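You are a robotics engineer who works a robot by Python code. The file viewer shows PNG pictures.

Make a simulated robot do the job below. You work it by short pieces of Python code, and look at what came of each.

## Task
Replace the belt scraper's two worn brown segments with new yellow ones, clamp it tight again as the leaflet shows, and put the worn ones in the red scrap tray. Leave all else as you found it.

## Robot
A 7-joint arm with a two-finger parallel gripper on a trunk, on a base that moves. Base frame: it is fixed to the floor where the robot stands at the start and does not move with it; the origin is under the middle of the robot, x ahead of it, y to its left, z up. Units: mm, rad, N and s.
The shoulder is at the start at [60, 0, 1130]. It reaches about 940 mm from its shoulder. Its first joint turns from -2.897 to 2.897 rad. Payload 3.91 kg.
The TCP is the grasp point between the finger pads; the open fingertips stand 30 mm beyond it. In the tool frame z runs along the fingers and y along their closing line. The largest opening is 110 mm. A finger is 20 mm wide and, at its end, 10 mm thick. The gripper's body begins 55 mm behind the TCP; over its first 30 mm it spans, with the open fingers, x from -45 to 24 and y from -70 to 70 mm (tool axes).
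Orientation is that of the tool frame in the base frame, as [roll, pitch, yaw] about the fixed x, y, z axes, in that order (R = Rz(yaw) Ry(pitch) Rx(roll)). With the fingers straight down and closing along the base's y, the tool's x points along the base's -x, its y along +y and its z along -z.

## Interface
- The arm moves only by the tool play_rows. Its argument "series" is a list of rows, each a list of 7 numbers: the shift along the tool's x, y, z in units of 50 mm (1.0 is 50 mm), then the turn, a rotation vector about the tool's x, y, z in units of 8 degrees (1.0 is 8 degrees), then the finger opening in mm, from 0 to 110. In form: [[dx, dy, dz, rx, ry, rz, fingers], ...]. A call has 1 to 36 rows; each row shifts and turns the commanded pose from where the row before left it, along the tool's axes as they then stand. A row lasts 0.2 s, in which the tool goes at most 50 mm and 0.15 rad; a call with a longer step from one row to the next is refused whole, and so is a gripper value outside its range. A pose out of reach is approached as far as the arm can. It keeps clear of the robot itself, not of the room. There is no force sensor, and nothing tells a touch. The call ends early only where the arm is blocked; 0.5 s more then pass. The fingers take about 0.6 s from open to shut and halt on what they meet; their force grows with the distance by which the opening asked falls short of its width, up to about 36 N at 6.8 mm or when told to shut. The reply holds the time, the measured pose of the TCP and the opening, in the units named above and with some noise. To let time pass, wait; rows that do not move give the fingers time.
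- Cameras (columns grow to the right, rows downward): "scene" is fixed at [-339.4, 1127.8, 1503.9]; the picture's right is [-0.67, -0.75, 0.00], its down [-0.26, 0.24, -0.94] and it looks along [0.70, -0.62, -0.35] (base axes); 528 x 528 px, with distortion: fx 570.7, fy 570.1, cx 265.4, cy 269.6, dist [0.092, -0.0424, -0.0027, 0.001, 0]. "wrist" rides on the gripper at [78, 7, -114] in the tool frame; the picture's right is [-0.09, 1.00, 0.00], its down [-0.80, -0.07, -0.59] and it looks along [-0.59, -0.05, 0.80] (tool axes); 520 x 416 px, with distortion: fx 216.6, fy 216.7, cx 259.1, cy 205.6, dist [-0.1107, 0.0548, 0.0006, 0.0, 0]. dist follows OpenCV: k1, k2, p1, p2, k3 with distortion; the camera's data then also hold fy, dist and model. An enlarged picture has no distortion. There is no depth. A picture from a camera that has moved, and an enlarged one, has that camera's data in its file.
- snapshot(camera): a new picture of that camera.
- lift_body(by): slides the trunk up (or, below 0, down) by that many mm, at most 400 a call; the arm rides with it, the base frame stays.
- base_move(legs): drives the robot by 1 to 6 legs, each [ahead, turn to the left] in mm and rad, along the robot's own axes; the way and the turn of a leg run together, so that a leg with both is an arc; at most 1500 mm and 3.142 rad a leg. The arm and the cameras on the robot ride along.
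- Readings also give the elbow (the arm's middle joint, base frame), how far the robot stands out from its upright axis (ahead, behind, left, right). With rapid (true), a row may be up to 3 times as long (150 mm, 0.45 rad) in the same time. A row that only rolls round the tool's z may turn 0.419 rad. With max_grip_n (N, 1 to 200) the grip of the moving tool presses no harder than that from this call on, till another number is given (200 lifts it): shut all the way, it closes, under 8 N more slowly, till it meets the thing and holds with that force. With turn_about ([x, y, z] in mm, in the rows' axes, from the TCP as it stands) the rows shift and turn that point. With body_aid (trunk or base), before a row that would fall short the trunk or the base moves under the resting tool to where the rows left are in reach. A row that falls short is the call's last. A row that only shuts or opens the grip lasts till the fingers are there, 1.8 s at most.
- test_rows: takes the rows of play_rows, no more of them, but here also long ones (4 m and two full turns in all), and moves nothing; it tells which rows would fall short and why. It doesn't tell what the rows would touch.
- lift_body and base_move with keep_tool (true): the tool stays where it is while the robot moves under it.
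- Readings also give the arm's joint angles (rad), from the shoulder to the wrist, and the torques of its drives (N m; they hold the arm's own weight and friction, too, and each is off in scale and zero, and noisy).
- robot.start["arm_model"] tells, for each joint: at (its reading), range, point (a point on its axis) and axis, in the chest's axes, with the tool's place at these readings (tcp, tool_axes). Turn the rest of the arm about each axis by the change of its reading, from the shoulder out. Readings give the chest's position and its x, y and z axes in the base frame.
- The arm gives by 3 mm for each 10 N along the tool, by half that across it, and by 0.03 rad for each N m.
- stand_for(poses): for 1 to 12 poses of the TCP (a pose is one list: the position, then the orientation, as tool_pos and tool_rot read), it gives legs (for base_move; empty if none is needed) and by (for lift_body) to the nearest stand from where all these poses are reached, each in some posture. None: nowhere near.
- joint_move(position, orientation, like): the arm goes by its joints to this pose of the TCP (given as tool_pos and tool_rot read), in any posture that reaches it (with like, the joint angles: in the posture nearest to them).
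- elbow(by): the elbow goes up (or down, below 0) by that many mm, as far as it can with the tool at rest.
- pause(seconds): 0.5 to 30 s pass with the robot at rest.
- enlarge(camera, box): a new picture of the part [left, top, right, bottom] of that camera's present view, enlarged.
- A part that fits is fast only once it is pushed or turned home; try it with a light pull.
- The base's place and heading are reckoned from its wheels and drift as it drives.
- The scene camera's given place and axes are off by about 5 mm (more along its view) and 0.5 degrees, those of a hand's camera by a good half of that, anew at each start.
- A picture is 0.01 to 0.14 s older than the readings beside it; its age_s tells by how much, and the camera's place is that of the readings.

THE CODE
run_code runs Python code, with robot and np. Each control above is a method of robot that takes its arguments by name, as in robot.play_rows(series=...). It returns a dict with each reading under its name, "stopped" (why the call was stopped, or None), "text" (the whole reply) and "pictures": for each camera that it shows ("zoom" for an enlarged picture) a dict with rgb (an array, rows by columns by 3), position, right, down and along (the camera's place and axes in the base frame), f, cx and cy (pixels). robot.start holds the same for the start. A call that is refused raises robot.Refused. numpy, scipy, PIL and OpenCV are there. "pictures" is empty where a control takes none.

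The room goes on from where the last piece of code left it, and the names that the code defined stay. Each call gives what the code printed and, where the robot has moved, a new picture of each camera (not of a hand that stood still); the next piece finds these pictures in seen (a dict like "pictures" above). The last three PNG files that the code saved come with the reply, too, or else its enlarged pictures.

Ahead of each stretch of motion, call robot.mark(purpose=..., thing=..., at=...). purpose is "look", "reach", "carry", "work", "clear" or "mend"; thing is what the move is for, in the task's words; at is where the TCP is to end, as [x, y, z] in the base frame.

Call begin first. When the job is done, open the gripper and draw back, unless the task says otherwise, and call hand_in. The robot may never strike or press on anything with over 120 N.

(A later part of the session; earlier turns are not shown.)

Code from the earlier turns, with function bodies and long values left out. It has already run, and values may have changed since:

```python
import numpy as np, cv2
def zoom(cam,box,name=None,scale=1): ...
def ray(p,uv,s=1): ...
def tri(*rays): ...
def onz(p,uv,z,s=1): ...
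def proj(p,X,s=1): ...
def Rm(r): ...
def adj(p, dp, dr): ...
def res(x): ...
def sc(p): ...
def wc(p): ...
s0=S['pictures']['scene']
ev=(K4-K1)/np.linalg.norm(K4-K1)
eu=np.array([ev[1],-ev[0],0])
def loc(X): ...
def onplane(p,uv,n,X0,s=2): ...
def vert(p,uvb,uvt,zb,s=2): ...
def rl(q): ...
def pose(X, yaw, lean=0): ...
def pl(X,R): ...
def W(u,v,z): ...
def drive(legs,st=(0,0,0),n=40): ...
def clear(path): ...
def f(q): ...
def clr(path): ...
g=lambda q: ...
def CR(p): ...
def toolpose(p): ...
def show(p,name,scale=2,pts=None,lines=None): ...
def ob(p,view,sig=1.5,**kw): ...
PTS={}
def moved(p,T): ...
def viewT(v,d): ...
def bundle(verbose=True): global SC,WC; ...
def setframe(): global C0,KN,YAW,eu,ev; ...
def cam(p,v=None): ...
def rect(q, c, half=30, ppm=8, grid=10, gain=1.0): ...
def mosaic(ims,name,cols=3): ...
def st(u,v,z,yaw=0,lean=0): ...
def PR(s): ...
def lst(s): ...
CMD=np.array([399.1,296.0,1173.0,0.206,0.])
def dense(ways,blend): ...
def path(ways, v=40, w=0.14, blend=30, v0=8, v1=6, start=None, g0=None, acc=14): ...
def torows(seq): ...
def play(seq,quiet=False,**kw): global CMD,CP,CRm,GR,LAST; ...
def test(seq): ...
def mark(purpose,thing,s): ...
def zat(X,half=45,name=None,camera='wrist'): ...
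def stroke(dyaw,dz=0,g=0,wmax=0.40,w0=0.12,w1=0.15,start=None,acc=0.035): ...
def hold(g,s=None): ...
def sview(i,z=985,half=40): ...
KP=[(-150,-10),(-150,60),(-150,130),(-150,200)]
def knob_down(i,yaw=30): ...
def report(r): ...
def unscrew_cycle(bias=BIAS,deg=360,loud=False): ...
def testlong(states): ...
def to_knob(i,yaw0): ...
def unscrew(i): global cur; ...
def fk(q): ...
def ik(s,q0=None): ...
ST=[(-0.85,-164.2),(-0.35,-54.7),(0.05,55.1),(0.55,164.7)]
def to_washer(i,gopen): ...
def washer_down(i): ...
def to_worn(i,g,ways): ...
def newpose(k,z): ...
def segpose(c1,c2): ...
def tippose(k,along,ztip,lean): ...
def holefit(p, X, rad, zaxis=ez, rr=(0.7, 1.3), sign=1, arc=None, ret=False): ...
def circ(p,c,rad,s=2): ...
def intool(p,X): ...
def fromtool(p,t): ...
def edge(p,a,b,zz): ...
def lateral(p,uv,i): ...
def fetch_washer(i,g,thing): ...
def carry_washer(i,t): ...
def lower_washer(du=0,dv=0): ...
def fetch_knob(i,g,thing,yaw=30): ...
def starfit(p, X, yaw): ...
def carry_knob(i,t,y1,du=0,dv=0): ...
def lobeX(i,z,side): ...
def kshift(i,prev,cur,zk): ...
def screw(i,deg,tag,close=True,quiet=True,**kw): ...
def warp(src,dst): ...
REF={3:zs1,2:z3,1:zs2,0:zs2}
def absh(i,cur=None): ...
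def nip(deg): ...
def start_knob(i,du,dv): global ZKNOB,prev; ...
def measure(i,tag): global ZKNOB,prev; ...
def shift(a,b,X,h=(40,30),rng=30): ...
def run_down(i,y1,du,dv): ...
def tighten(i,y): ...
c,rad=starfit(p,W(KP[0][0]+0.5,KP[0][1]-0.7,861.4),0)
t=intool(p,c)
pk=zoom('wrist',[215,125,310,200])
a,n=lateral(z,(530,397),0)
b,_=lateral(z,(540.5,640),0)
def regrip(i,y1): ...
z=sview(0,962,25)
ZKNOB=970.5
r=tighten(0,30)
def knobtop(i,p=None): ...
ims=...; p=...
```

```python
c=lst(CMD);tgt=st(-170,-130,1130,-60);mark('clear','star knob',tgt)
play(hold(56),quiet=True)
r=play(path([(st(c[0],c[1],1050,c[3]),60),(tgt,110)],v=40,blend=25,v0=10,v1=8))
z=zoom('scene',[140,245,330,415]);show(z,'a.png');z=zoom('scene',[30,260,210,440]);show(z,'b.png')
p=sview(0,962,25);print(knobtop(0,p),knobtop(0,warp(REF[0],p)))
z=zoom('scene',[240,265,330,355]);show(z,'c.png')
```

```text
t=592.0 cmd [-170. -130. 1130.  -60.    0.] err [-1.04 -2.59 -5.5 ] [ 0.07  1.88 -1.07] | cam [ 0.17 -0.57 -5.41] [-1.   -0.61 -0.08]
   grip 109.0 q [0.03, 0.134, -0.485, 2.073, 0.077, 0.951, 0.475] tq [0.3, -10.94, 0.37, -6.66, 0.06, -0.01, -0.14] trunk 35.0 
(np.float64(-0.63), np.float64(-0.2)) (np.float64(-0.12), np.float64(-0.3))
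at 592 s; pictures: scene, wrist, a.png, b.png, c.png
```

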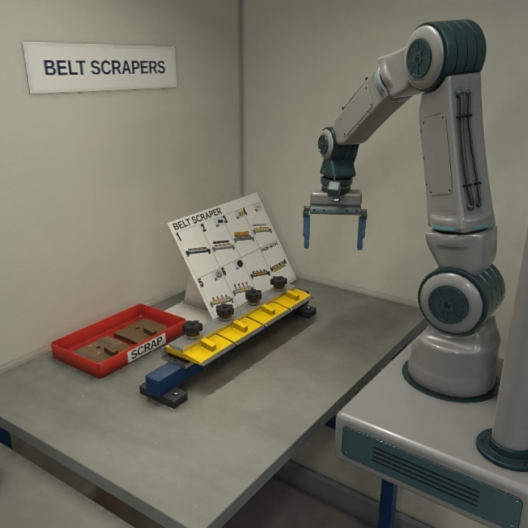

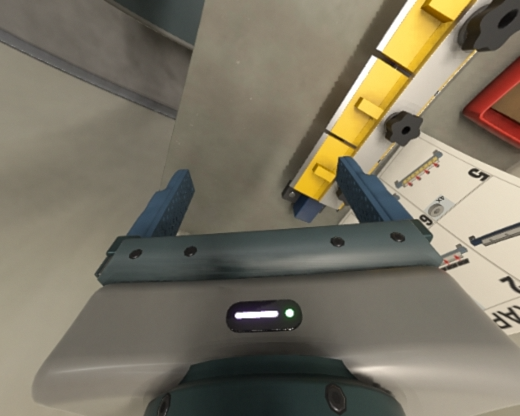

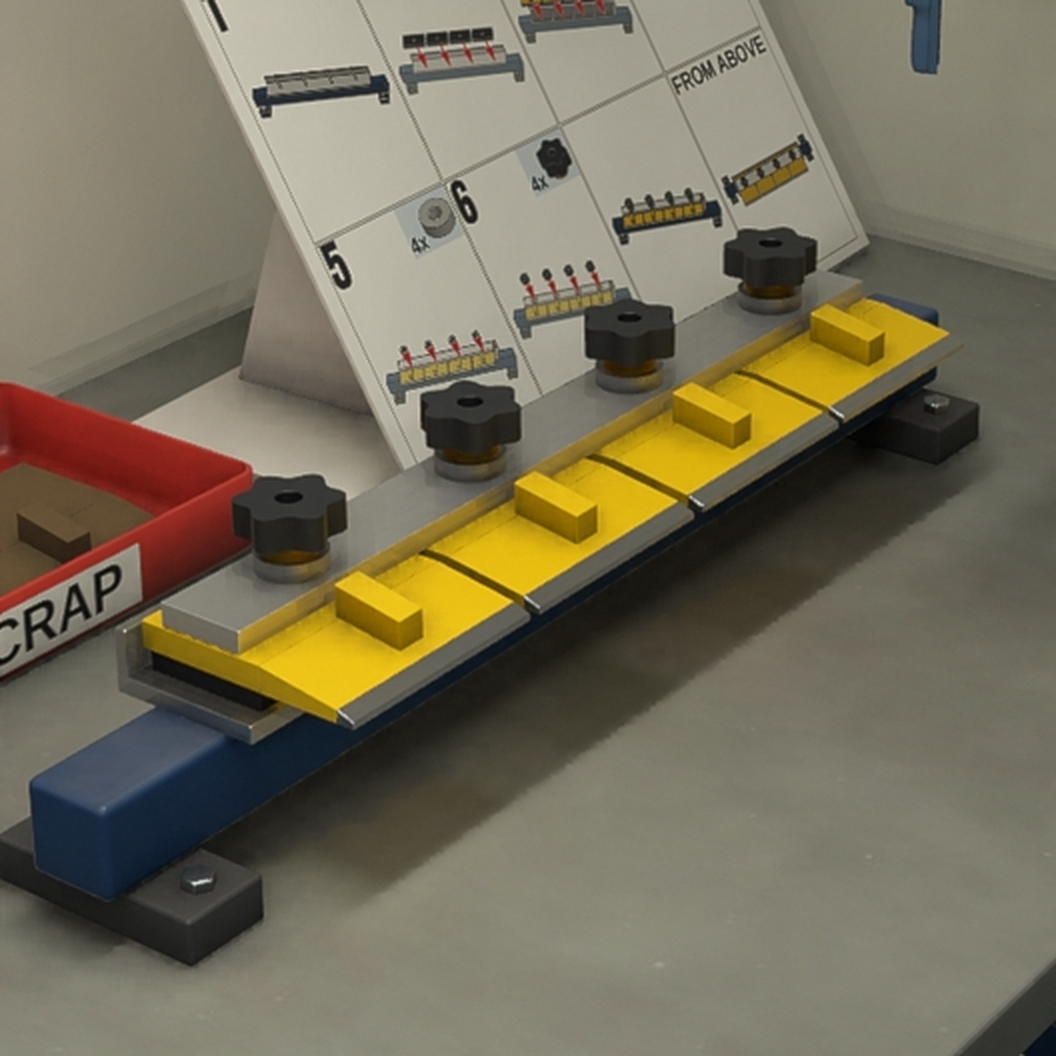

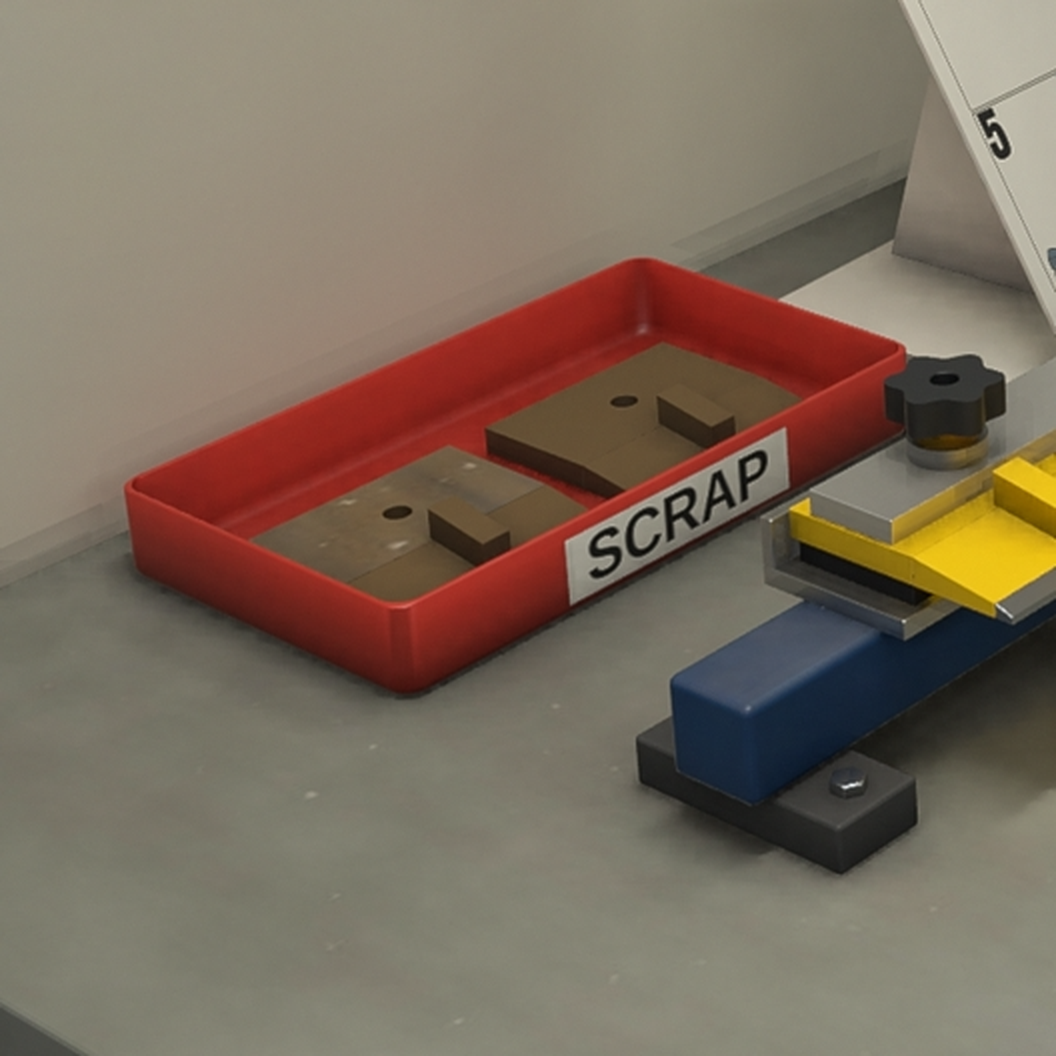

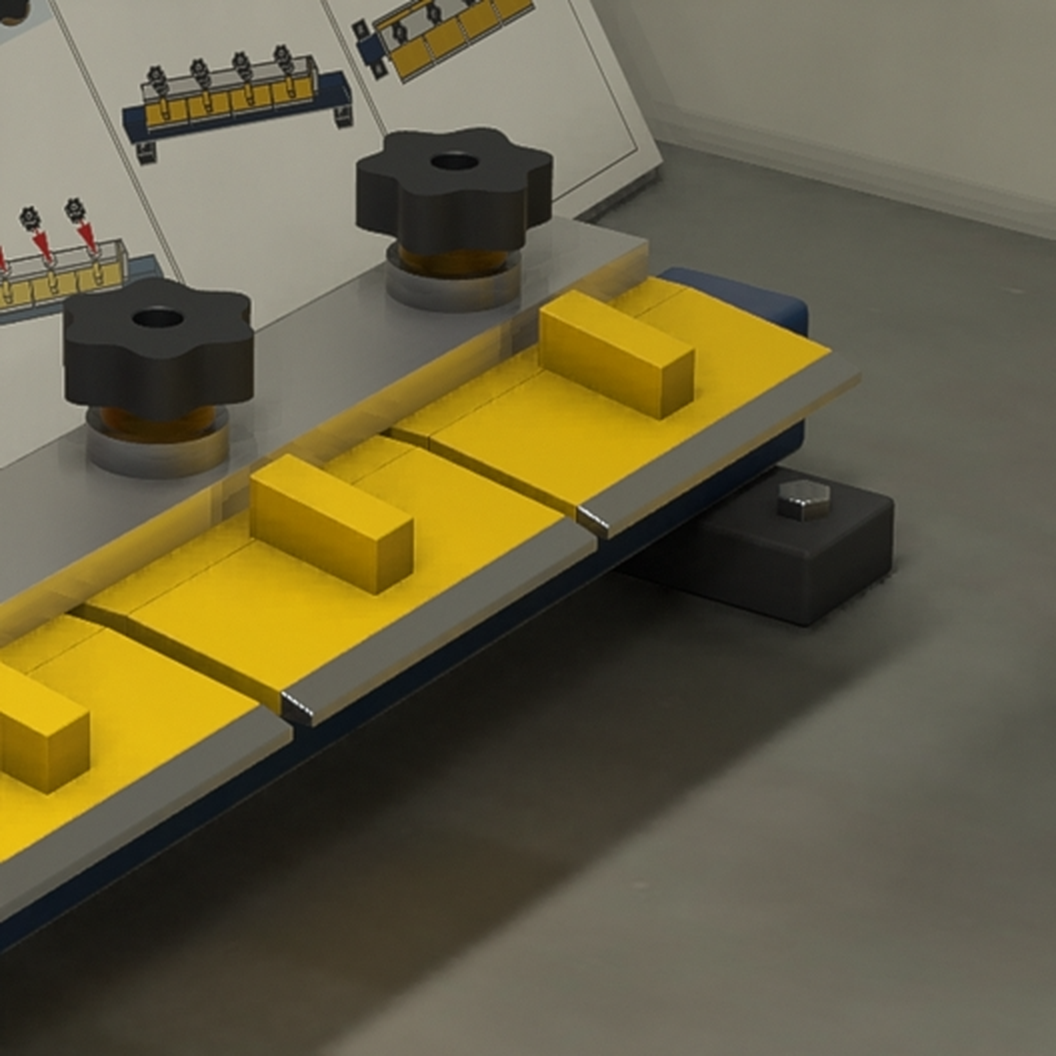

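Request:
hand_in()

```text
Handed in.
```

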